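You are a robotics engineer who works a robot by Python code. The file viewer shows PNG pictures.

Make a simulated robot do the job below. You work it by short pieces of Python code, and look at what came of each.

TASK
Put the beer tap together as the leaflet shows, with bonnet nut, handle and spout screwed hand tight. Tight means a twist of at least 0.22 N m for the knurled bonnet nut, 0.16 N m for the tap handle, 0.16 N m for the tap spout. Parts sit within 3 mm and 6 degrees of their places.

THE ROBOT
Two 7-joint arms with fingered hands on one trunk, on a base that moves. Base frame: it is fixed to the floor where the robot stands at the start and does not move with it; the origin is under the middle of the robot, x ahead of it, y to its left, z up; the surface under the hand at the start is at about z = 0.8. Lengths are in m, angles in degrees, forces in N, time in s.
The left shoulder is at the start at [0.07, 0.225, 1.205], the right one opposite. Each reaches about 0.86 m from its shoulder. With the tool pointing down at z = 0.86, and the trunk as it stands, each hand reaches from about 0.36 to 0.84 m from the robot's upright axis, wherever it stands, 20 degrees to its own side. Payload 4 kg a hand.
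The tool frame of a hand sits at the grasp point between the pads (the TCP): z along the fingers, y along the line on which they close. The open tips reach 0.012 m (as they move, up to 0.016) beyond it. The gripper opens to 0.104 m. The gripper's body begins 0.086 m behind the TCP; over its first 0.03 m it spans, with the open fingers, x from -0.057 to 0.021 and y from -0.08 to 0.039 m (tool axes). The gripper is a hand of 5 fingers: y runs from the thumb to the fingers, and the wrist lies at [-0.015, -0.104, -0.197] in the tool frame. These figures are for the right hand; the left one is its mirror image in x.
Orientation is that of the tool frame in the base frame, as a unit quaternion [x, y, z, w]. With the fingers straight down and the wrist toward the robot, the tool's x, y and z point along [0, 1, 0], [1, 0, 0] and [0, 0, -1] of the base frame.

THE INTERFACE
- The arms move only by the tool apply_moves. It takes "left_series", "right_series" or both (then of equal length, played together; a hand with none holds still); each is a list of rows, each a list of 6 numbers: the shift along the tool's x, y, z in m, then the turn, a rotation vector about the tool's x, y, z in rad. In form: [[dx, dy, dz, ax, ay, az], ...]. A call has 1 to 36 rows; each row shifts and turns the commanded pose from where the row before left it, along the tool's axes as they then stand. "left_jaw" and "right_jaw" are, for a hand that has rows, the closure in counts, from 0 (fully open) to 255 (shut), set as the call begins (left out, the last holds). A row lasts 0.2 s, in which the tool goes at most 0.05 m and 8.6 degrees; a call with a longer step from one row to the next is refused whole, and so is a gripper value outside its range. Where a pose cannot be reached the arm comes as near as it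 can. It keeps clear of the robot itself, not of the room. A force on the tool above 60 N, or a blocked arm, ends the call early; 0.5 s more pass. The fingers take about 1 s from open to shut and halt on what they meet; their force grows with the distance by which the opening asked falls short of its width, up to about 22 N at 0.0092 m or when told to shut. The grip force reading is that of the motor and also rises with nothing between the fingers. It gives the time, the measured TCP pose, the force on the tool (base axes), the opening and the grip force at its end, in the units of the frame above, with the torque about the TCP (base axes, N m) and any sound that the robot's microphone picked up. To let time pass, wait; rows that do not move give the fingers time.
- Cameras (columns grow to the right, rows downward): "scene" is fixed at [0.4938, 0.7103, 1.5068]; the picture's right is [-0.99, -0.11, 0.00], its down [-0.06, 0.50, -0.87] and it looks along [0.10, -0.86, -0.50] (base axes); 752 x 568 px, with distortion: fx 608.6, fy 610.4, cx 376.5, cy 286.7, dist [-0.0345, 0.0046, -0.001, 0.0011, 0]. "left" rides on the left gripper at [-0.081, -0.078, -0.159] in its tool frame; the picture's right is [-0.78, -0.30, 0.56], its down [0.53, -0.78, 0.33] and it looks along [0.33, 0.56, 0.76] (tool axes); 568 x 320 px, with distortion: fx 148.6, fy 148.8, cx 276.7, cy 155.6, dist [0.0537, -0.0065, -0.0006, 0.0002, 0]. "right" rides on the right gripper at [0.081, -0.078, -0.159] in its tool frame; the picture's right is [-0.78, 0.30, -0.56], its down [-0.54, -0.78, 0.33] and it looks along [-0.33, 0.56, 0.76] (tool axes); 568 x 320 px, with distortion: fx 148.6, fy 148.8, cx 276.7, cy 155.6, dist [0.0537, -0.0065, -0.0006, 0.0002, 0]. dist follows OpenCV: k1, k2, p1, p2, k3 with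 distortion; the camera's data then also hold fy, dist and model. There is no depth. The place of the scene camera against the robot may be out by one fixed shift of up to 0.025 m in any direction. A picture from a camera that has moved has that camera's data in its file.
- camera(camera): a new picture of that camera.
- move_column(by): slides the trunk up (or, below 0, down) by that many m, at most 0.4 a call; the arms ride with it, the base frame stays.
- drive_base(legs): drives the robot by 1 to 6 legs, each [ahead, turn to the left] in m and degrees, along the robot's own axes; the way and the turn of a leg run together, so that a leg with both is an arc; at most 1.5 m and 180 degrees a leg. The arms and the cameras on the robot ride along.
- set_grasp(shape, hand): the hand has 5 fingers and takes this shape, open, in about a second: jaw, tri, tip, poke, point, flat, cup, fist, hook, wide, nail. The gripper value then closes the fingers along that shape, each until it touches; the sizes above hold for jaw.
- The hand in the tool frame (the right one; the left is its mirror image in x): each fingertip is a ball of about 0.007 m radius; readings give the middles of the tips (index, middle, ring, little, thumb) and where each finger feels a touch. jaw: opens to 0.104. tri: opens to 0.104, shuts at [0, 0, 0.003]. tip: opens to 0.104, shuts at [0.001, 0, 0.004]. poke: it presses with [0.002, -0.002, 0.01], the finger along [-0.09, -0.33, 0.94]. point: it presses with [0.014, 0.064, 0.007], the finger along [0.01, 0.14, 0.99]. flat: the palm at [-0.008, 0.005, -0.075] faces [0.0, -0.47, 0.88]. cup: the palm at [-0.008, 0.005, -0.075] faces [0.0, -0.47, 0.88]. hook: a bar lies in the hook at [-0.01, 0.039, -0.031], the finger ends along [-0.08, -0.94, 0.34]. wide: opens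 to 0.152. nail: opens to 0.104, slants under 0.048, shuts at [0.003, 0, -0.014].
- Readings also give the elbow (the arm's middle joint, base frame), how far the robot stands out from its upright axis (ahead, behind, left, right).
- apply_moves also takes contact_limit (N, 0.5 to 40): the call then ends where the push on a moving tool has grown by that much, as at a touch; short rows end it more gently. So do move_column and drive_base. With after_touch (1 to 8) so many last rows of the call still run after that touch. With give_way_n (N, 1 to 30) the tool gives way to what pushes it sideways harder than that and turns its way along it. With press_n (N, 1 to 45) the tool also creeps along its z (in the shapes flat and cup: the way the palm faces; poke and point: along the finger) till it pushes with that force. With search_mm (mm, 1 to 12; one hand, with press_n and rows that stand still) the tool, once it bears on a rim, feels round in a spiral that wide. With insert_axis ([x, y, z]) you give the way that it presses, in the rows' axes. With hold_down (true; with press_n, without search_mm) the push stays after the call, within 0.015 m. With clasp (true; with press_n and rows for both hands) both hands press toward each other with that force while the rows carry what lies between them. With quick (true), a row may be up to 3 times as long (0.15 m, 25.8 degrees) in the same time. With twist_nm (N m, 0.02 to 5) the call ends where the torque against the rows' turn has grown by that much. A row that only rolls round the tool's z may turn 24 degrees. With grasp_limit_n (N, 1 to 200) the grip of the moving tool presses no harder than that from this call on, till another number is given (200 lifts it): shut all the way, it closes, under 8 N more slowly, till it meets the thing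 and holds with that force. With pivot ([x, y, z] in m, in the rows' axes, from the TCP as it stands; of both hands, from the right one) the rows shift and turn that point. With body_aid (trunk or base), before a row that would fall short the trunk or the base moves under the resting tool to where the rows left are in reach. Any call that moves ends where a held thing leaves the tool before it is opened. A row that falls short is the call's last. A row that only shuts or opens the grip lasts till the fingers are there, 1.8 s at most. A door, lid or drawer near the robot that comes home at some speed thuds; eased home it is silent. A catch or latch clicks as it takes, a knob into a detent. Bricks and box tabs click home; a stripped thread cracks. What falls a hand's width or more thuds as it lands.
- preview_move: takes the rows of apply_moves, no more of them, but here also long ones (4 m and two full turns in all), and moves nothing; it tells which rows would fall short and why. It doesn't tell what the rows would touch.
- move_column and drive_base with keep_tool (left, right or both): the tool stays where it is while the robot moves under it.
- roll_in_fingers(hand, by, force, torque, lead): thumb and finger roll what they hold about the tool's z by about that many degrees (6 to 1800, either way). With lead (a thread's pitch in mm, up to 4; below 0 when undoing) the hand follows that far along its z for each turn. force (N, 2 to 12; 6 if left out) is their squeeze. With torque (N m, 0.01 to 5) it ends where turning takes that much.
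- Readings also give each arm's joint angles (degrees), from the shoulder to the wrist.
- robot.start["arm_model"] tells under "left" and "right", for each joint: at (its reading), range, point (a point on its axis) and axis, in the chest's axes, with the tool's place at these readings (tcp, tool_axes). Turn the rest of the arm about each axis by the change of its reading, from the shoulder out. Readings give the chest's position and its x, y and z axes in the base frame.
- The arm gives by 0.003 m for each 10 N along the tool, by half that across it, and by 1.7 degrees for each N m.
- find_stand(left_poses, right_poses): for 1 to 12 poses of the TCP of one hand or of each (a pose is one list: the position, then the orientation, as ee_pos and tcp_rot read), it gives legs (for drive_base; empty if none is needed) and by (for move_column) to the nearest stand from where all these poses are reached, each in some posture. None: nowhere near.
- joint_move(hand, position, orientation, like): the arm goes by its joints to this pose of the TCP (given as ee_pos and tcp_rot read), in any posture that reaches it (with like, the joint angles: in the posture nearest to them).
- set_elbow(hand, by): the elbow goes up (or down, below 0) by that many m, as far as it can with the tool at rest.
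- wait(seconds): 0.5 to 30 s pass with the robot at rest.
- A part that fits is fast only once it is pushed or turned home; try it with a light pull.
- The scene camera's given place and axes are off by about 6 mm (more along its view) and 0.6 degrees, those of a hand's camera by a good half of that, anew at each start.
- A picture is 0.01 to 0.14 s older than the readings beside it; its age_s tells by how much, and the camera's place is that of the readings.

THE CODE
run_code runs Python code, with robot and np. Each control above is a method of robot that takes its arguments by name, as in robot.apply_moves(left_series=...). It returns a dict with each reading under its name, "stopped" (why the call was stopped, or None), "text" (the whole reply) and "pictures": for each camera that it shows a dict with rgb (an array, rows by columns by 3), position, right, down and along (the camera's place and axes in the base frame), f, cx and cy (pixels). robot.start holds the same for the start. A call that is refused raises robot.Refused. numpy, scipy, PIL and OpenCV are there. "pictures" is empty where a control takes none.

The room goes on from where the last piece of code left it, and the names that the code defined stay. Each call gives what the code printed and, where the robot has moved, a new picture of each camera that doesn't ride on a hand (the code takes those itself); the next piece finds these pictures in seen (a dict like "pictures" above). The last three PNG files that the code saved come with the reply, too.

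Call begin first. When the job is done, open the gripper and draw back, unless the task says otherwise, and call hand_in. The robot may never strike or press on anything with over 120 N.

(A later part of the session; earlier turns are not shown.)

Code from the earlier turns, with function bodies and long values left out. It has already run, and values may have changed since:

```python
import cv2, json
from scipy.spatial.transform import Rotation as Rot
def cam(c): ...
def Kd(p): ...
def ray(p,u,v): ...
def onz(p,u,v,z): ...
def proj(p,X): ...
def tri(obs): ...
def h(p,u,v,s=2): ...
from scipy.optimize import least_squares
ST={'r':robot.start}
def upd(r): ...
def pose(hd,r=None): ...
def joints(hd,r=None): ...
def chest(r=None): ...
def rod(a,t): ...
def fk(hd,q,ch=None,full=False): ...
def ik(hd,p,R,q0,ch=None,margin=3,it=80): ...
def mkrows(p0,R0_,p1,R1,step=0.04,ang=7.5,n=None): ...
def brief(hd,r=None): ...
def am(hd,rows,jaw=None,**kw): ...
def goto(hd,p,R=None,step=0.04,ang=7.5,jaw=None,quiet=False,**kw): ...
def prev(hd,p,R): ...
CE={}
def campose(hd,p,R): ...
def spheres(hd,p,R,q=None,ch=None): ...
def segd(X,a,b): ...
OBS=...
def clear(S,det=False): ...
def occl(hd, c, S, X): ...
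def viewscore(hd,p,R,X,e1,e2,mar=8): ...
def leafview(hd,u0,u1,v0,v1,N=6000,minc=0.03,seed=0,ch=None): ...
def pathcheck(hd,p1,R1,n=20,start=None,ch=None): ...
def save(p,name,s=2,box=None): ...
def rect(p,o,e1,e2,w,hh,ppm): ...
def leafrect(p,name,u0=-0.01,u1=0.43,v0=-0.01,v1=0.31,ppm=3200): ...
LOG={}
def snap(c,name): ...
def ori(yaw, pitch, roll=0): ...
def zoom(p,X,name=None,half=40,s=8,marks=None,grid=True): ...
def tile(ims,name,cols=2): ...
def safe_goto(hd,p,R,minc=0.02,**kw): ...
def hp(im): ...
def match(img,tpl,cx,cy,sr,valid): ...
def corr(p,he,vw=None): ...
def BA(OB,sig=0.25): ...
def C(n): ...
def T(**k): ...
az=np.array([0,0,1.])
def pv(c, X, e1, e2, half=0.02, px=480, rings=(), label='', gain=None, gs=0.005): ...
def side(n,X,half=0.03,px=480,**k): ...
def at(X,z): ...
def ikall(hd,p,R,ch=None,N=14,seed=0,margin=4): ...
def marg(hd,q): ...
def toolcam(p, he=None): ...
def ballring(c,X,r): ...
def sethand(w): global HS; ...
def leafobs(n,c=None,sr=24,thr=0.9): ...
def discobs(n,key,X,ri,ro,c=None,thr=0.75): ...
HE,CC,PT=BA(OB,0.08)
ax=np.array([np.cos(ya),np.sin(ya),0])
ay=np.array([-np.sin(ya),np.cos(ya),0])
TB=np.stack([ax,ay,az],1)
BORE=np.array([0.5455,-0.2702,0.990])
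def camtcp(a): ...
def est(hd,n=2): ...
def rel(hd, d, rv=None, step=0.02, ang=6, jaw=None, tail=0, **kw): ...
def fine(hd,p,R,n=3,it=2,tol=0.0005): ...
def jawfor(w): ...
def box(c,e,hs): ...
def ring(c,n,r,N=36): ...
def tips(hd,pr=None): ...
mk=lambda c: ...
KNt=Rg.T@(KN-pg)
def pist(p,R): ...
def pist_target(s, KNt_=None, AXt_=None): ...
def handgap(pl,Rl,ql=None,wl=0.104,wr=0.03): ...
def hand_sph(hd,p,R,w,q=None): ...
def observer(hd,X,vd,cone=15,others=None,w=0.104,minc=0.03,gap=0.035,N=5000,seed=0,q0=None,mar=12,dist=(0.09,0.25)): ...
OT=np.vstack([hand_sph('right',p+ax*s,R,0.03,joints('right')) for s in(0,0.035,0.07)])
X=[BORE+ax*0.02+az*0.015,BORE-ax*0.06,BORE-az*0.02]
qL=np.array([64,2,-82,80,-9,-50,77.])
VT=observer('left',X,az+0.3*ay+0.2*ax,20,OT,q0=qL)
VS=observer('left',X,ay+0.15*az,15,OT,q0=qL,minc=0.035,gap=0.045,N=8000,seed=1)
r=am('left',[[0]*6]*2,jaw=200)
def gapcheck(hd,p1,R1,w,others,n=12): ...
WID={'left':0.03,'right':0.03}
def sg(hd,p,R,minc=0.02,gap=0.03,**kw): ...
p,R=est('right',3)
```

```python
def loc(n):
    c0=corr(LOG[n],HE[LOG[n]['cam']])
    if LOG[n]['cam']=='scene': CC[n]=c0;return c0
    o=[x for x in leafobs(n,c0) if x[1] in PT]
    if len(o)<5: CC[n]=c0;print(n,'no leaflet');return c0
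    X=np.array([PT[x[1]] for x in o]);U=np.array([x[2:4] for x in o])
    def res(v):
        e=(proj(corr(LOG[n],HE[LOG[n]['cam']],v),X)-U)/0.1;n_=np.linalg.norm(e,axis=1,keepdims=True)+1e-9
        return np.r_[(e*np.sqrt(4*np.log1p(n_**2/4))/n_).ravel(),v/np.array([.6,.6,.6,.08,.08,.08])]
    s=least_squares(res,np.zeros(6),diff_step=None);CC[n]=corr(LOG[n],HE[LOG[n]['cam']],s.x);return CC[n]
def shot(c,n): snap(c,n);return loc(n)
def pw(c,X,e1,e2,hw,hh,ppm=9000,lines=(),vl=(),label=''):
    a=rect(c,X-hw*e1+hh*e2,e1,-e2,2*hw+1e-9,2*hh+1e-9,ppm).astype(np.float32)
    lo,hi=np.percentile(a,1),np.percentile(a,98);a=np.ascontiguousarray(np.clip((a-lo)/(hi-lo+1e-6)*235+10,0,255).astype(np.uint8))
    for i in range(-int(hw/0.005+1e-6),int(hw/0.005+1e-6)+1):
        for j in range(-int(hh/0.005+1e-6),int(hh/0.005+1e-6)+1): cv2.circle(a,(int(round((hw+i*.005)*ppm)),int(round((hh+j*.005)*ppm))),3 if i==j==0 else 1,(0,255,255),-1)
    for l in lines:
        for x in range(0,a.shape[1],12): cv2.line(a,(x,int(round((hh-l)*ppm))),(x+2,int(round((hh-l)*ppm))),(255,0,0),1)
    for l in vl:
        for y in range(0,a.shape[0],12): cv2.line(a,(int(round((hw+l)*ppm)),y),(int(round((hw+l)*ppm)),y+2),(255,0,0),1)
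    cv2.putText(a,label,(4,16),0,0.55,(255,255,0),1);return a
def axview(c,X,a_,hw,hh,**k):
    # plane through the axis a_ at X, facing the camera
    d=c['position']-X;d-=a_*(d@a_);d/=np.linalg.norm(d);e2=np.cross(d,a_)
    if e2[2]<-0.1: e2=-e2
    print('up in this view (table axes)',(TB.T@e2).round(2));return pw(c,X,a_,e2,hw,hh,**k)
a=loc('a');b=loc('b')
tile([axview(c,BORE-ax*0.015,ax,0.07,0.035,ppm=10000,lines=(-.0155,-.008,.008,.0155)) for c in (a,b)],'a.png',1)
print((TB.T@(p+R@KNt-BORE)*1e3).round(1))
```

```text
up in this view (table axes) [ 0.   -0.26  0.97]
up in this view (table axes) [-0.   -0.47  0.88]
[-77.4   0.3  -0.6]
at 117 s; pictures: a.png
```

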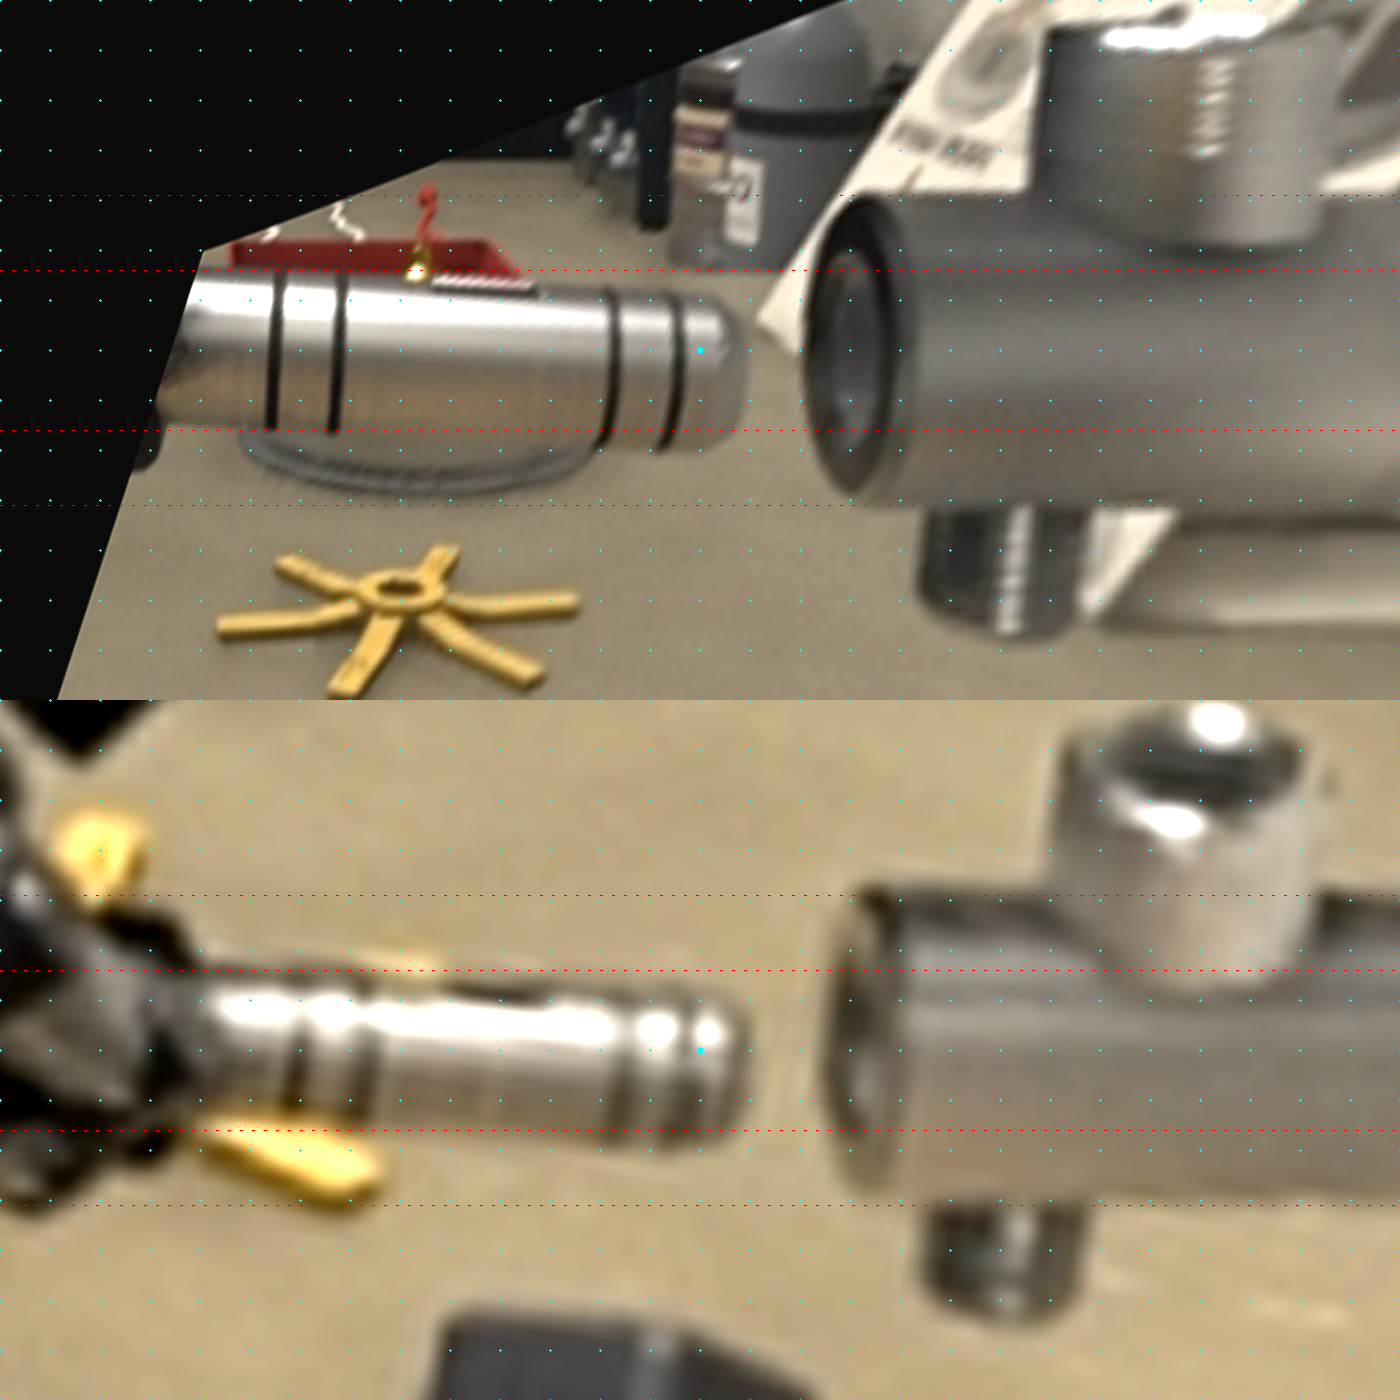

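```python
def turn_about(hd,piv,rv,d=(0,0,0),**kw):
    p0,R0_=pose(hd);Q=Rot.from_rotvec(rv).as_matrix();return rel(hd,piv+Q@(p0-piv)-p0+np.array(d),rv,**kw)
kn=BORE-ax*0.0774
am('right',[[0]*6],jaw=255,grasp_limit_n=200)
turn_about('right',kn,-ay*np.radians(3.6),d=-az*0.0016-ax*0.003);brief('right')
ok=sg('left',VS[1]+np.array([-0.03,0.05,0.12]),VS[2],step=0.03) and sg('left',VT[1],VT[2],step=0.03)
a=shot('left','a');b=shot('scene','b')
tile([axview(c,BORE-ax*0.015,ax,0.07,0.035,ppm=10000,lines=(-.0155,-.008,.008,.0155)) for c in (a,b)],'a.png',1);save(a,'b.png')
```

```text
right t 118.6 pos [ 0.4628 -0.2497  0.992 ] F [-1.2, 0.5, 0.0] M [0.0, 0.03, -0.02] w 0.0114 gf 22.3 q [71.4, 86.1, -86.9, 137.3, 46.3, -29.6, -21.2] stop None
left t 120.1 pos [ 0.6187 -0.1357  1.0148] F [-1.4, -1.1, -0.2] M [0.0, 0.0, 0.01] w 0.0001 gf 0.1 q [71.9, 15.7, -74.4, 78.2, 75.0, -33.1, 16.1] stop None
   err mm [ 2.5729 -1.8562 -1.3799] deg 0.21
left t 122.7 pos [ 0.5662 -0.0998  1.0028] F [1.0, 0.0, -0.4] M [-0.01, -0.01, 0.0] w 0.0001 gf 0.0 q [89.8, -12.5, -88.9, 58.3, 60.7, -102.3, 84.0] stop None
   err mm [-1.3026 -1.6576 -0.1676] deg 0.24
up in this view (table axes) [ 0.   -0.97  0.25]
up in this view (table axes) [-0.   -0.47  0.88]
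at 123 s; pictures: scene, a.png, b.png
```

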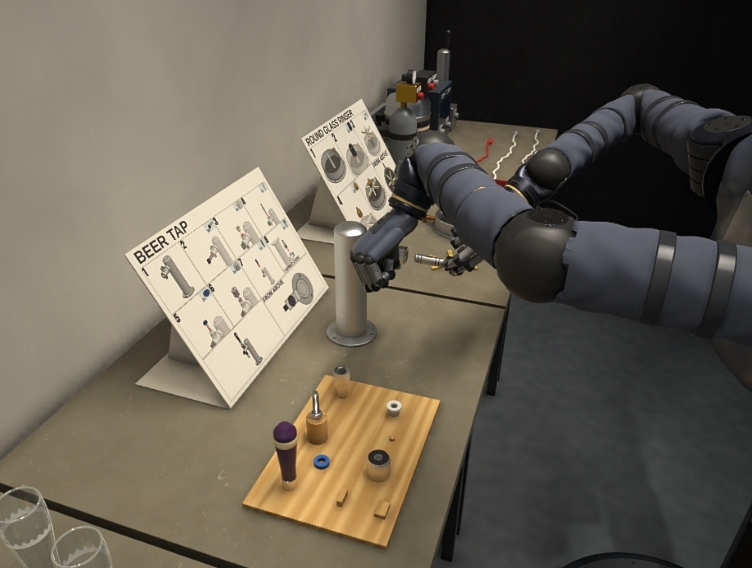

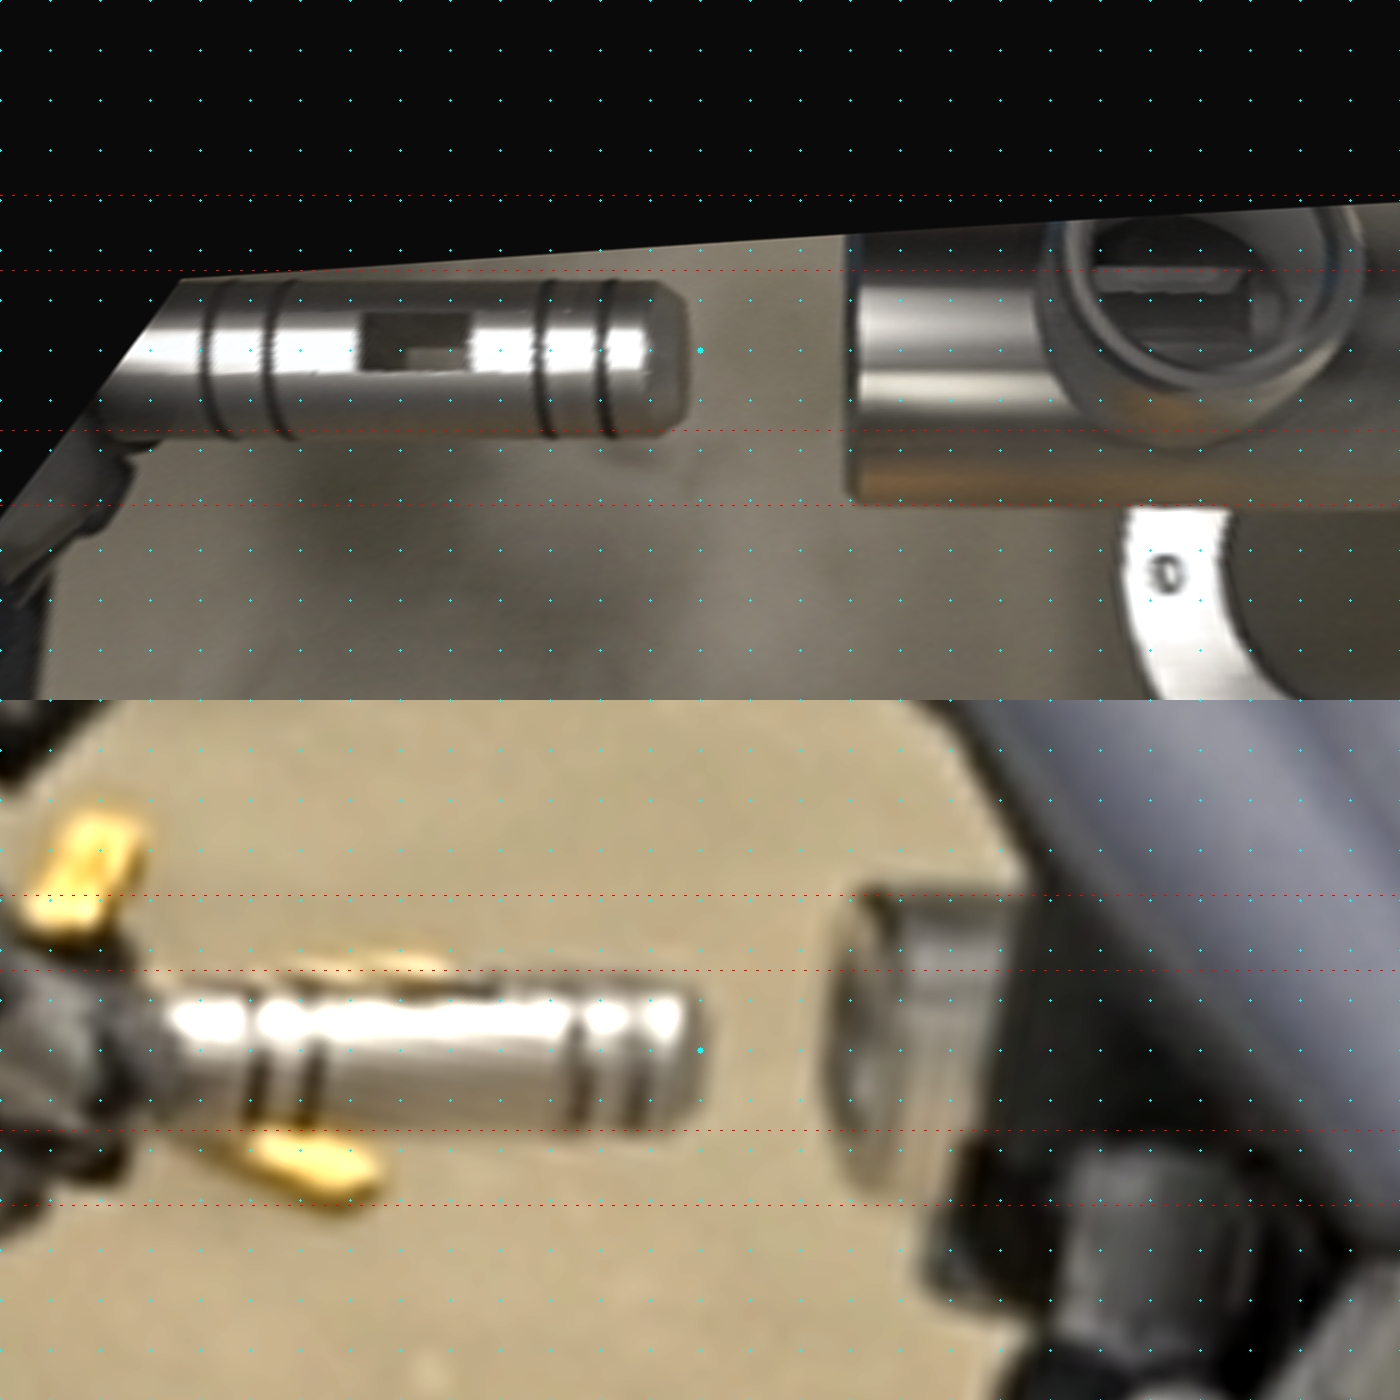

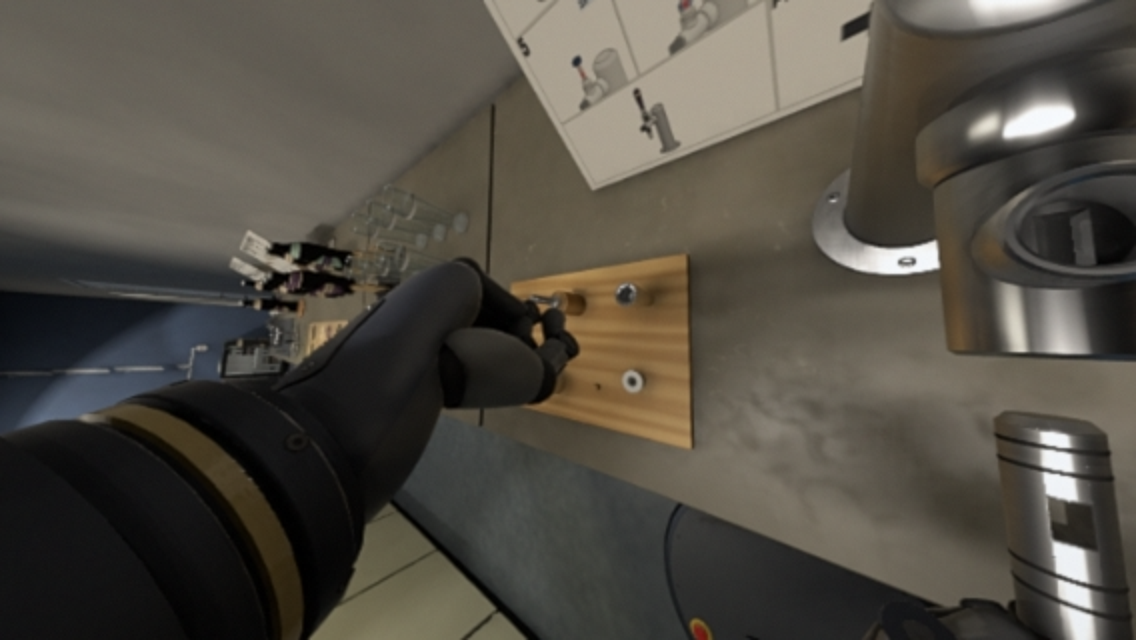

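```python
turn_about('right',BORE-ax*0.016,az*np.radians(0.4),d=-ay*0.0007+az*0.001+ax*0.010,step=0.005,tail=1)
a=shot('left','a');b=shot('scene','b')
i1=[axview(c,BORE-ax*0.015,ax,0.04,0.02,ppm=9000,lines=(-.0155,-.008,.008,.0155)) for c in (a,b)]
def F(hd,r=None):
    r=r or ST['r'];return (TB.T@np.array(r.get(hd+'_mean force',r[hd+'_contact_force']))).round(2)
for k in range(3):
    r=rel('right',ax*0.007,step=0.002,contact_limit=5);p,R=pose('right');print((TB.T@(p+R@KNt-BORE)*1e3).round(1),F('right'),r['right_moment'],r['stopped'])
    if r['stopped']: break
a=shot('left','a');b=shot('scene','b')
tile(i1+[axview(c,BORE-ax*0.015,ax,0.04,0.02,ppm=9000,lines=(-.0155,-.008,.008,.0155)) for c in (a,b)],'a.png',2)
```

```text
up in this view (table axes) [ 0.   -0.97  0.25]
up in this view (table axes) [-0.   -0.47  0.88]
[-62.3   0.9  -0.5] [-0.07  0.29 -0.6 ] [0.02, 0.01, 0.01] None
[-56.3   1.2  -1.4] [ 0.12 -0.08 -0.1 ] [0.0, 0.02, 0.01] None
[-49.2   0.6  -2.1] [ 0.42  0.4  -0.8 ] [-0.01, -0.02, -0.01] None
up in this view (table axes) [ 0.   -0.97  0.25]
up in this view (table axes) [-0.   -0.47  0.88]
at 127 s; pictures: scene, a.png
```

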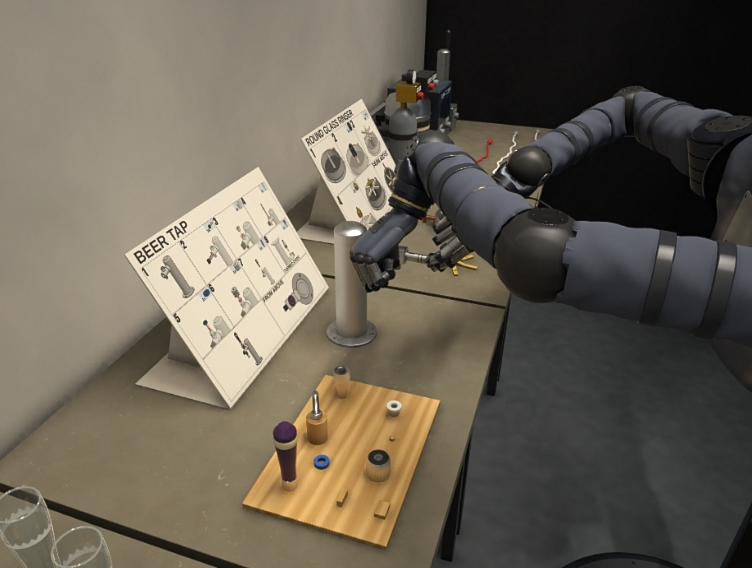

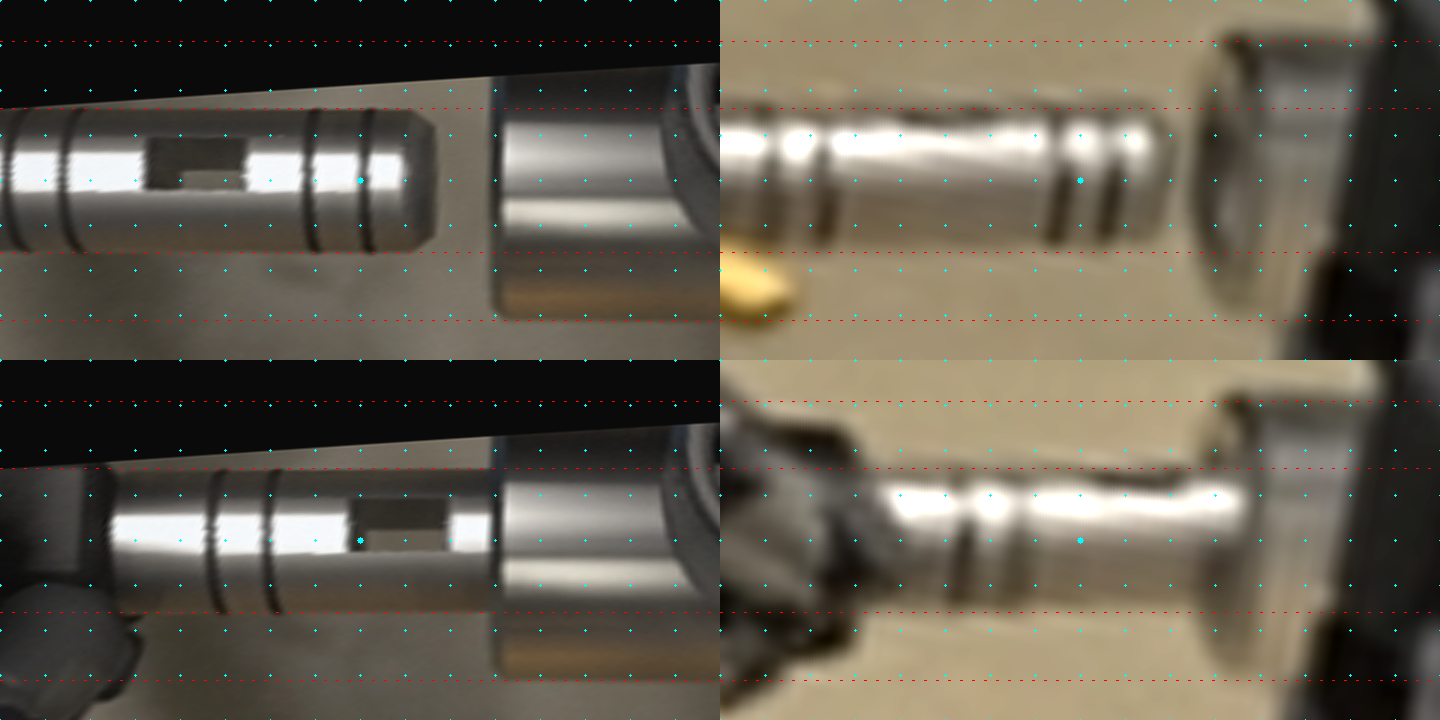

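```python
for k in range(5):
    r=rel('right',ax*0.009,step=0.003,contact_limit=6);p,R=pose('right');print((TB.T@(p+R@KNt-BORE)*1e3).round(1),F('right'),r['right_moment'],r['stopped'],r['right_touch'], [l for l in r['text'].split('\n') if 'sound' in l or 'hear' in l])
    if r['stopped']: break
a=shot('left','a');b=shot('scene','b')
tile([axview(c,BORE+ax*0.0,ax,0.06,0.025,ppm=11000,lines=(-.0155,-.008,.008,.0155)) for c in (a,b)],'a.png',1)
print(r['text'][:300])
```

```text
[-40.3   0.8  -1.3] [ 0.01 -0.51  0.1 ] [-0.01, 0.03, 0.02] None [[0.0094, 0.0085, 0.0041], [-0.0083, 0.0078, 0.0025], None, None, [0.0008, -0.0079, 0.0022]] []
[-32.5   1.   -2.2] [-0.47  0.72 -1.2 ] [0.06, 0.01, -0.02] None [[0.0089, 0.0074, 0.004], [-0.0086, 0.0085, 0.0029], None, None, [0.0019, -0.0087, 0.0018]] []
[-23.    0.7  -1. ] [-0.01 -1.33 -1.4 ] [0.0, -0.01, -0.02] None [[0.0083, 0.0082, 0.0036], [-0.0081, 0.0085, 0.003], None, None, [0.001, -0.0072, 0.002]] []
[-13.9   1.1  -0. ] [ 0.13 -1.51  0.1 ] [-0.05, 0.03, -0.03] None [[0.0091, 0.0072, 0.0035], [-0.0082, 0.008, 0.0034], None, None, [0.0, -0.0079, 0.0028]] []
[-12.3   1.3  -1.6] [-0.41 -2.76  0.  ] [-0.02, 0.01, -0.02] stopped in row 3 (right hand): the force on the tool changed by as much as was asked; the commanded pose now lies on the row's line, as far along as the tool got [[0.0091, 0.007, 0.004], [-0.0084, 0.0072, 0.0029], None, None, [0.0009, -0.0087, 0.0034]] []
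up in this view (table axes) [ 0.   -0.97  0.25]
up in this view (table axes) [-0.   -0.47  0.88]
clock: 133.0
left_ee_pos: [0.5663, -0.0974, 1.0028]
left_tcp_rot: [0.562, 0.816, 0.0, -0.136]
left_contact_force: [-0.4, 0.0, 0.8]
left_moment: [0.04, 0.0, 0.04]
left_grip_width: 0.0001
left_grip_force: 0.1
left_shape: fist
left_fingertips: [[-0.0056, -0.0051, -0.0585], [0.0099, -0.0066, -0.058], [0
at 133 s; pictures: scene, a.png
```

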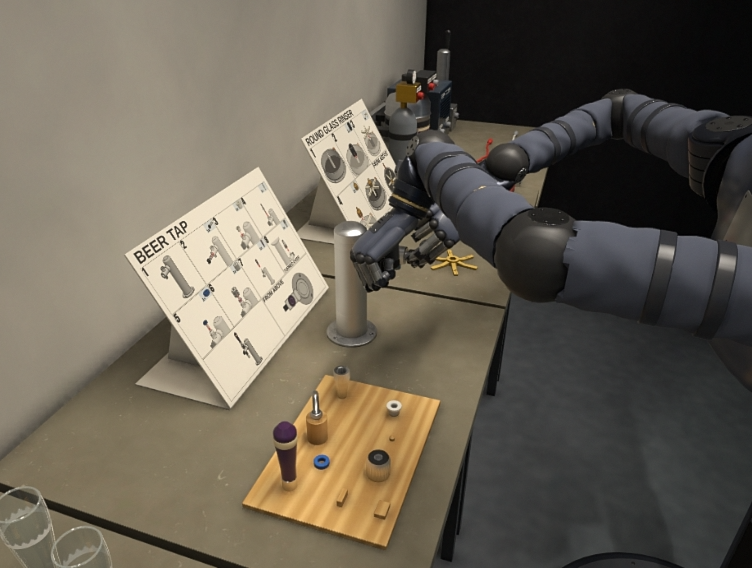

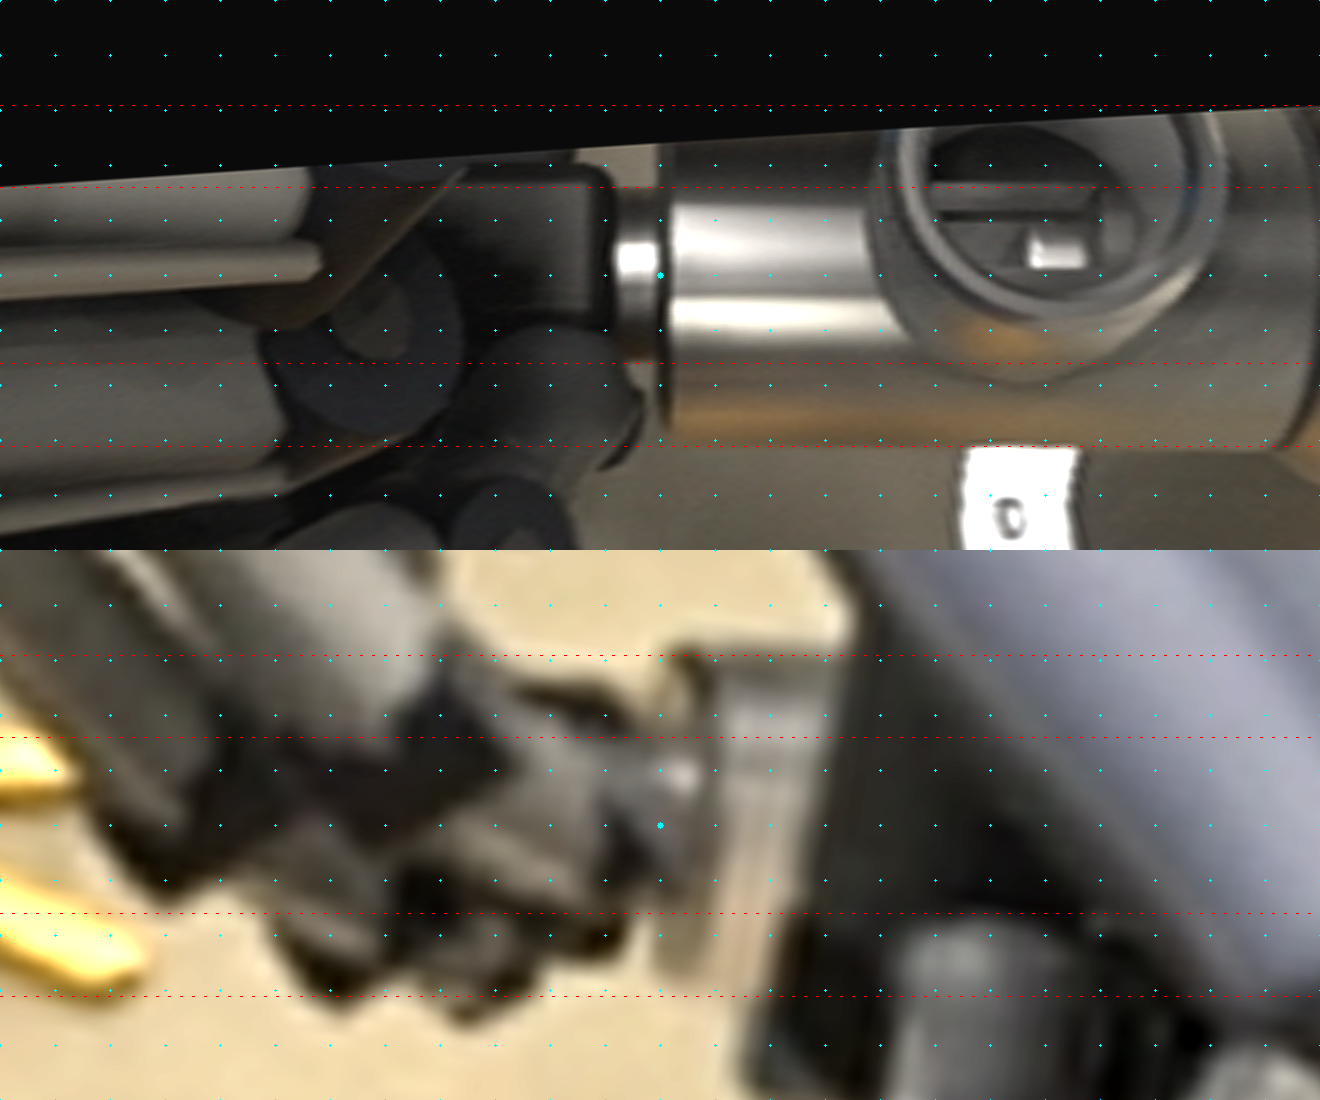

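```python
rel('right',-ay*0.0006,tail=1);print(F('right'))
r=am('right',[[0]*6]*3,jaw=jawfor(0.034));brief('right')
rel('right',-ax*0.04,step=0.008)
a=shot('left','a');i1=axview(a,BORE,ax,0.06,0.025,ppm=11000,lines=(-.0155,-.008,.008,.0155))
rel('right',-ax*0.0,step=0.008)
upd(robot.set_grasp(shape='tip',hand='right'));r=am('right',[[0]*6]*4,jaw=jawfor(0.002));brief('right');print(r['right_fingertips'])
p,R=est('right',2);print((tips('right',(p,R))-BORE)@TB*1e3)
a=shot('left','a');b=shot('right','b')
tile([i1,axview(a,BORE,ax,0.06,0.025,ppm=11000),pw(b,BORE-ax*0.023,-ay,az,0.03,0.025,ppm=11000)],'a.png',1)
```

```text
[-0.44 -2.15  0.8 ]
right t 135.2 pos [ 0.5301 -0.2654  0.9924] F [-0.1, -0.2, 0.5] M [-0.02, 0.01, -0.02] w 0.0346 gf 0.0 q [73.9, 78.8, -85.5, 123.6, 62.0, -28.0, -36.5] stop None
code7:9: RuntimeWarning: overflow encountered in cast
  u=proj(p,X).astype(np.float32)
up in this view (table axes) [-0.   -0.97  0.25]
right t 141.7 pos [ 0.4913 -0.2569  0.9941] F [0.5, -0.1, 0.9] M [0.01, -0.04, -0.01] w 0.0022 gf 0.1 q [71.4, 83.1, -84.7, 131.5, 54.1, -28.8, -28.7] stop None
[[0.001, 0.0081, 0.0041], [-0.0091, -0.0038, -0.0478], [-0.0255, -0.0073, -0.0545], [-0.0354, -0.0076, -0.062], [0.0002, -0.009, 0.0033]]
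[[-53.6983  10.0946  -0.1538]
 [-83.5753  -2.2606  43.3427]
 [-76.8491  -5.7154  59.7416]
 [-75.2797  -6.0232  72.062 ]
 [-53.5043  -7.0067   0.9404]]
up in this view (table axes) [ 0.   -0.97  0.25]
at 142 s; pictures: scene, a.png
```

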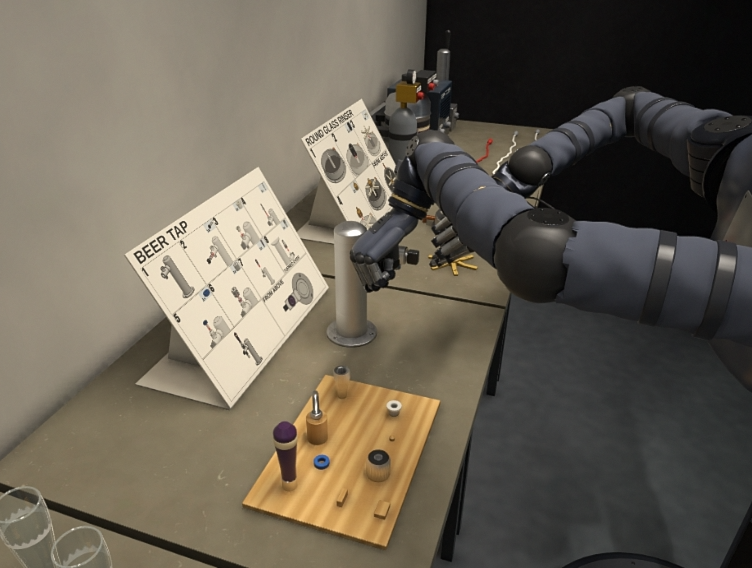

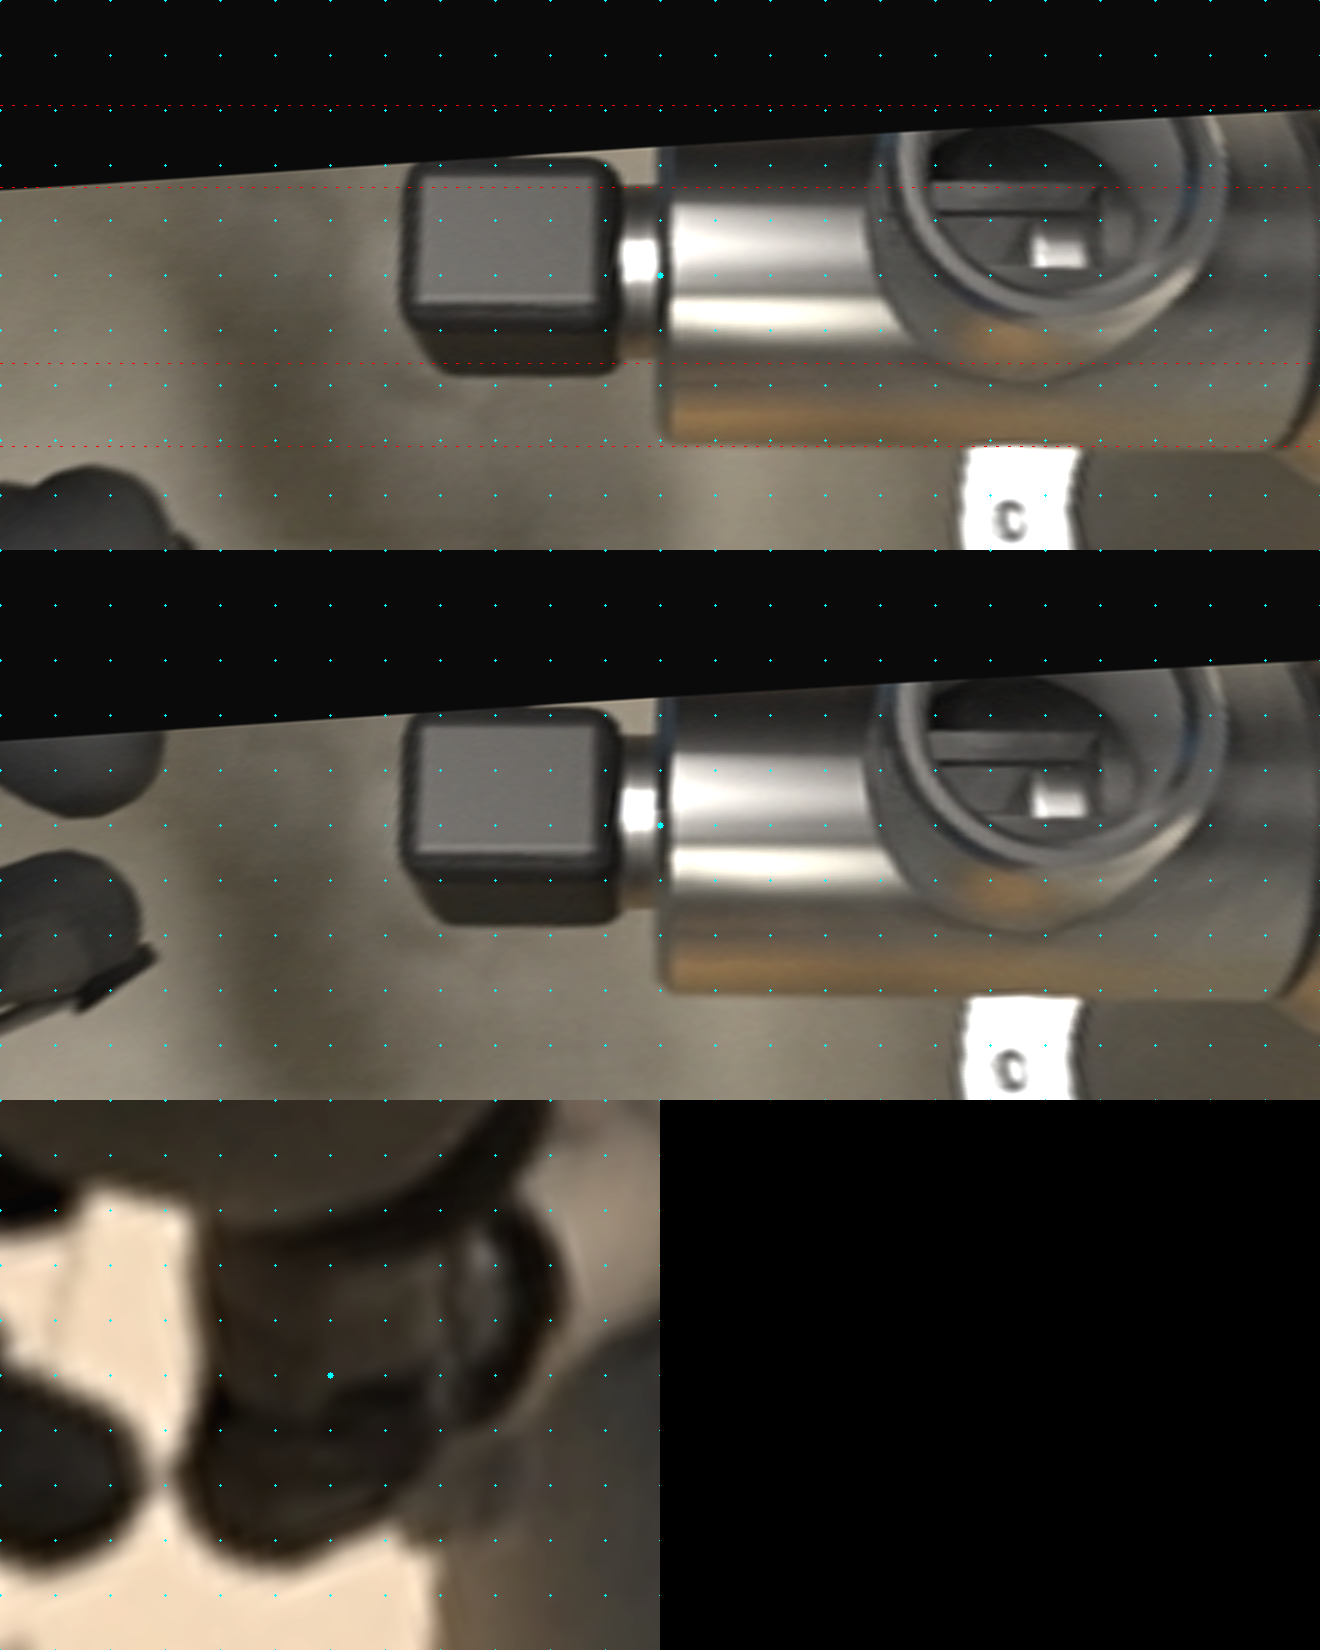

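```python
r=am('right',[[0]*6]*4,jaw=255,grasp_limit_n=10);print(r['right_fingertips'])
rel('right',ax*0.016,step=0.004,contact_limit=4)
def snd(r): return [l for l in r['text'].split('\n') if not l.startswith(('left','right','clock','trunk','robot x','stands','chest'))]
r=rel('right',ax*0.016,step=0.001,contact_limit=7);brief('right');print(snd(r),F('right'),r['right_touch'])
r=upd(robot.wait(seconds=0.5));print(F('right'))
p,R=est('right',1);print((tips('right',(p,R))-BORE)[[0,4]]@TB*1e3)
a=shot('left','a');tile([axview(a,BORE,ax,0.06,0.025,ppm=11000)],'a.png',1)
```

```text
[[0.0012, 0.0045, 0.0042], [-0.009, -0.004, -0.0485], [-0.0257, -0.0066, -0.0558], [-0.0357, -0.0078, -0.0636], [0.0006, -0.0076, 0.004]]
right t 148.4 pos [ 0.5149 -0.2605  0.9937] F [-2.9, -0.2, -1.1] M [0.03, 0.04, -0.04] w 0.0 gf 9.9 q [72.2, 80.3, -84.3, 126.8, 58.9, -28.7, -33.2] stop stopped in row 14 (right hand): the force on the tool changed by as much as was asked; the commanded pose now lies on the row's line, as far along as the tool got
Traceback (most recent call last):
  File "code42", line 5, in <module>
    r=rel('right',ax*0.016,step=0.001,contact_limit=7);brief('right');print(snd(r),F('right'),r['right_touch'])
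                                                                                              ~^^^^^^^^^^^^^^^
KeyError: 'right_touch'
at 148 s; pictures: scene
```

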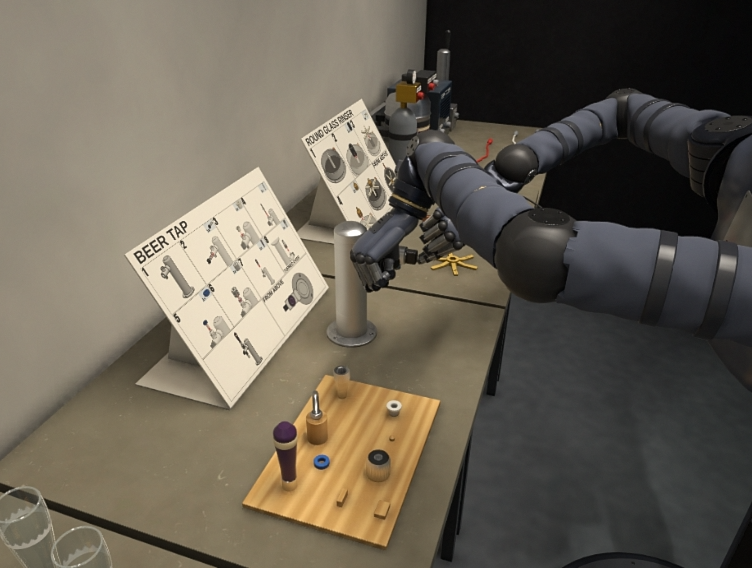

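```python
print(snd(r))
r=upd(robot.wait(seconds=0.5));print(F('right'),r.get('right_touch'))
p,R=est('right',1);print((tips('right',(p,R))-BORE)[[0,4]]@TB*1e3)
a=shot('left','a');tile([axview(a,BORE,ax,0.06,0.025,ppm=11000)],'a.png',1)
```

```text
["stopped in row 14 (right hand): the force on the tool changed by as much as was asked; the commanded pose now lies on the row's line, as far along as the tool got"]
[-3.06 -0.02 -0.84] None
[[-30.4792   6.5586  -0.7687]
 [-29.8248  -2.1374   0.2019]]
up in this view (table axes) [-0.   -0.97  0.25]
at 151 s; pictures: scene, a.png
```

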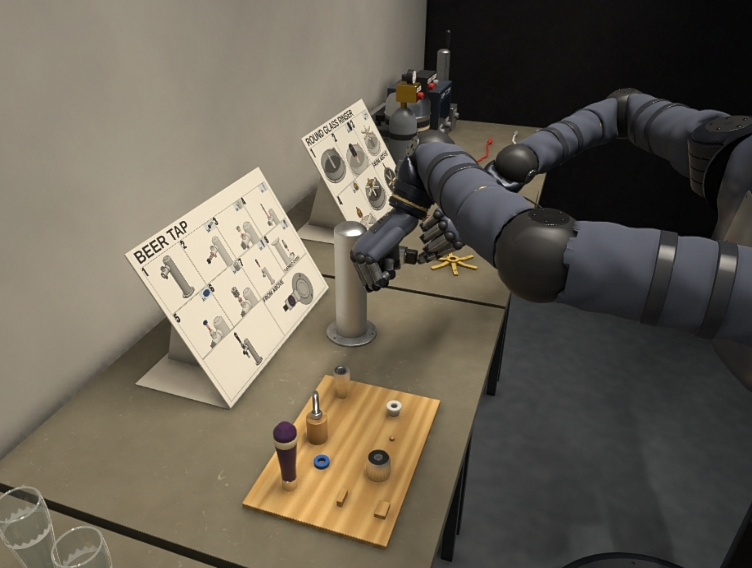

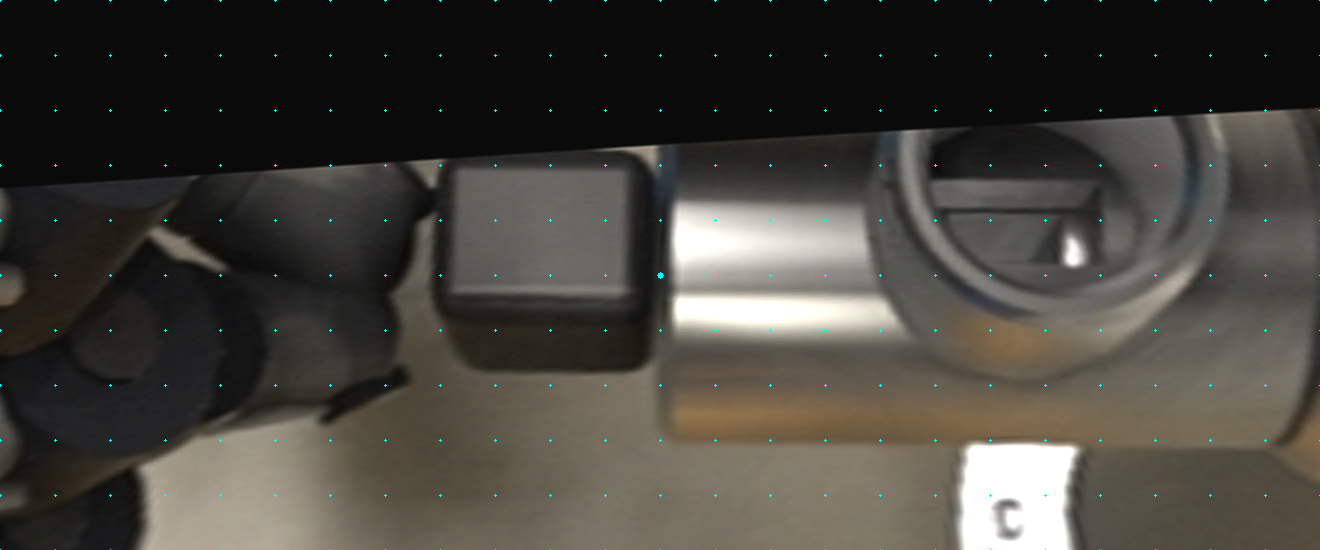

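```python
r=rel('right',ax*0.005,step=0.0005,contact_limit=10);brief('right');print(snd(r))
r=upd(robot.wait(seconds=0.5));print(F('right'))
rel('right',-ax*0.03,step=0.008)
a=shot('left','a');i1=axview(a,BORE,ax,0.06,0.025,ppm=11000)
upd(robot.set_grasp(shape='tip',hand='right'));WID['right']=0.1
sg('right',[0.48,-0.40,1.03],pose('right')[1],step=0.03)
sg('left',[0.58,-0.06,1.04],ori(-10,25),step=0.03)
sg('left',[0.575,-0.155,0.985],ori(-20,55),step=0.02)
a=shot('left','L7');save(a,'b.png')
tile([i1,pw(a,BORE-ax*0.02,-ay,az,0.03,0.025,ppm=11000,lines=(-.011,.011),vl=(-.008,.008))],'a.png',1)
```

```text
right t 156.0 pos [ 0.5165 -0.261   0.9948] F [-7.7, 1.7, 1.7] M [-0.05, -0.01, -0.05] w 0.0 gf 10.2 q [72.4, 80.0, -84.1, 126.3, 59.7, -28.8, -33.8] stop None
[]
[-8.26 -1.25  1.96]
up in this view (table axes) [ 0.   -0.97  0.25]
right t 161.8 pos [ 0.4791 -0.3996  1.0312] F [-0.6, -0.7, 0.3] M [0.0, 0.0, -0.03] w 0.1018 gf 0.1 q [74.2, 100.4, -81.7, 118.6, 116.7, -30.1, -93.0] stop None
   err mm [-0.9  0.4  1.2] deg 0.16
left t 163.7 pos [ 0.5789 -0.0596  1.0393] F [0.2, 0.4, 0.0] M [-0.02, -0.02, 0.02] w 0.0001 gf 0.0 q [93.3, 15.2, -98.9, 106.9, 27.5, -78.4, 93.9] stop None
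   err mm [-1.1  0.4 -0.7] deg 0.29
left t 165.3 pos [ 0.5751 -0.1565  0.9871] F [0.1, -0.4, 0.0] M [0.03, 0.03, -0.03] w 0.0001 gf 0.0 q [79.3, 2.2, -113.2, 95.3, -19.7, -79.6, 112.6] stop None
   err mm [ 0.1 -1.5  2.1] deg 0.44
at 165 s; pictures: scene, b.png, a.png
```

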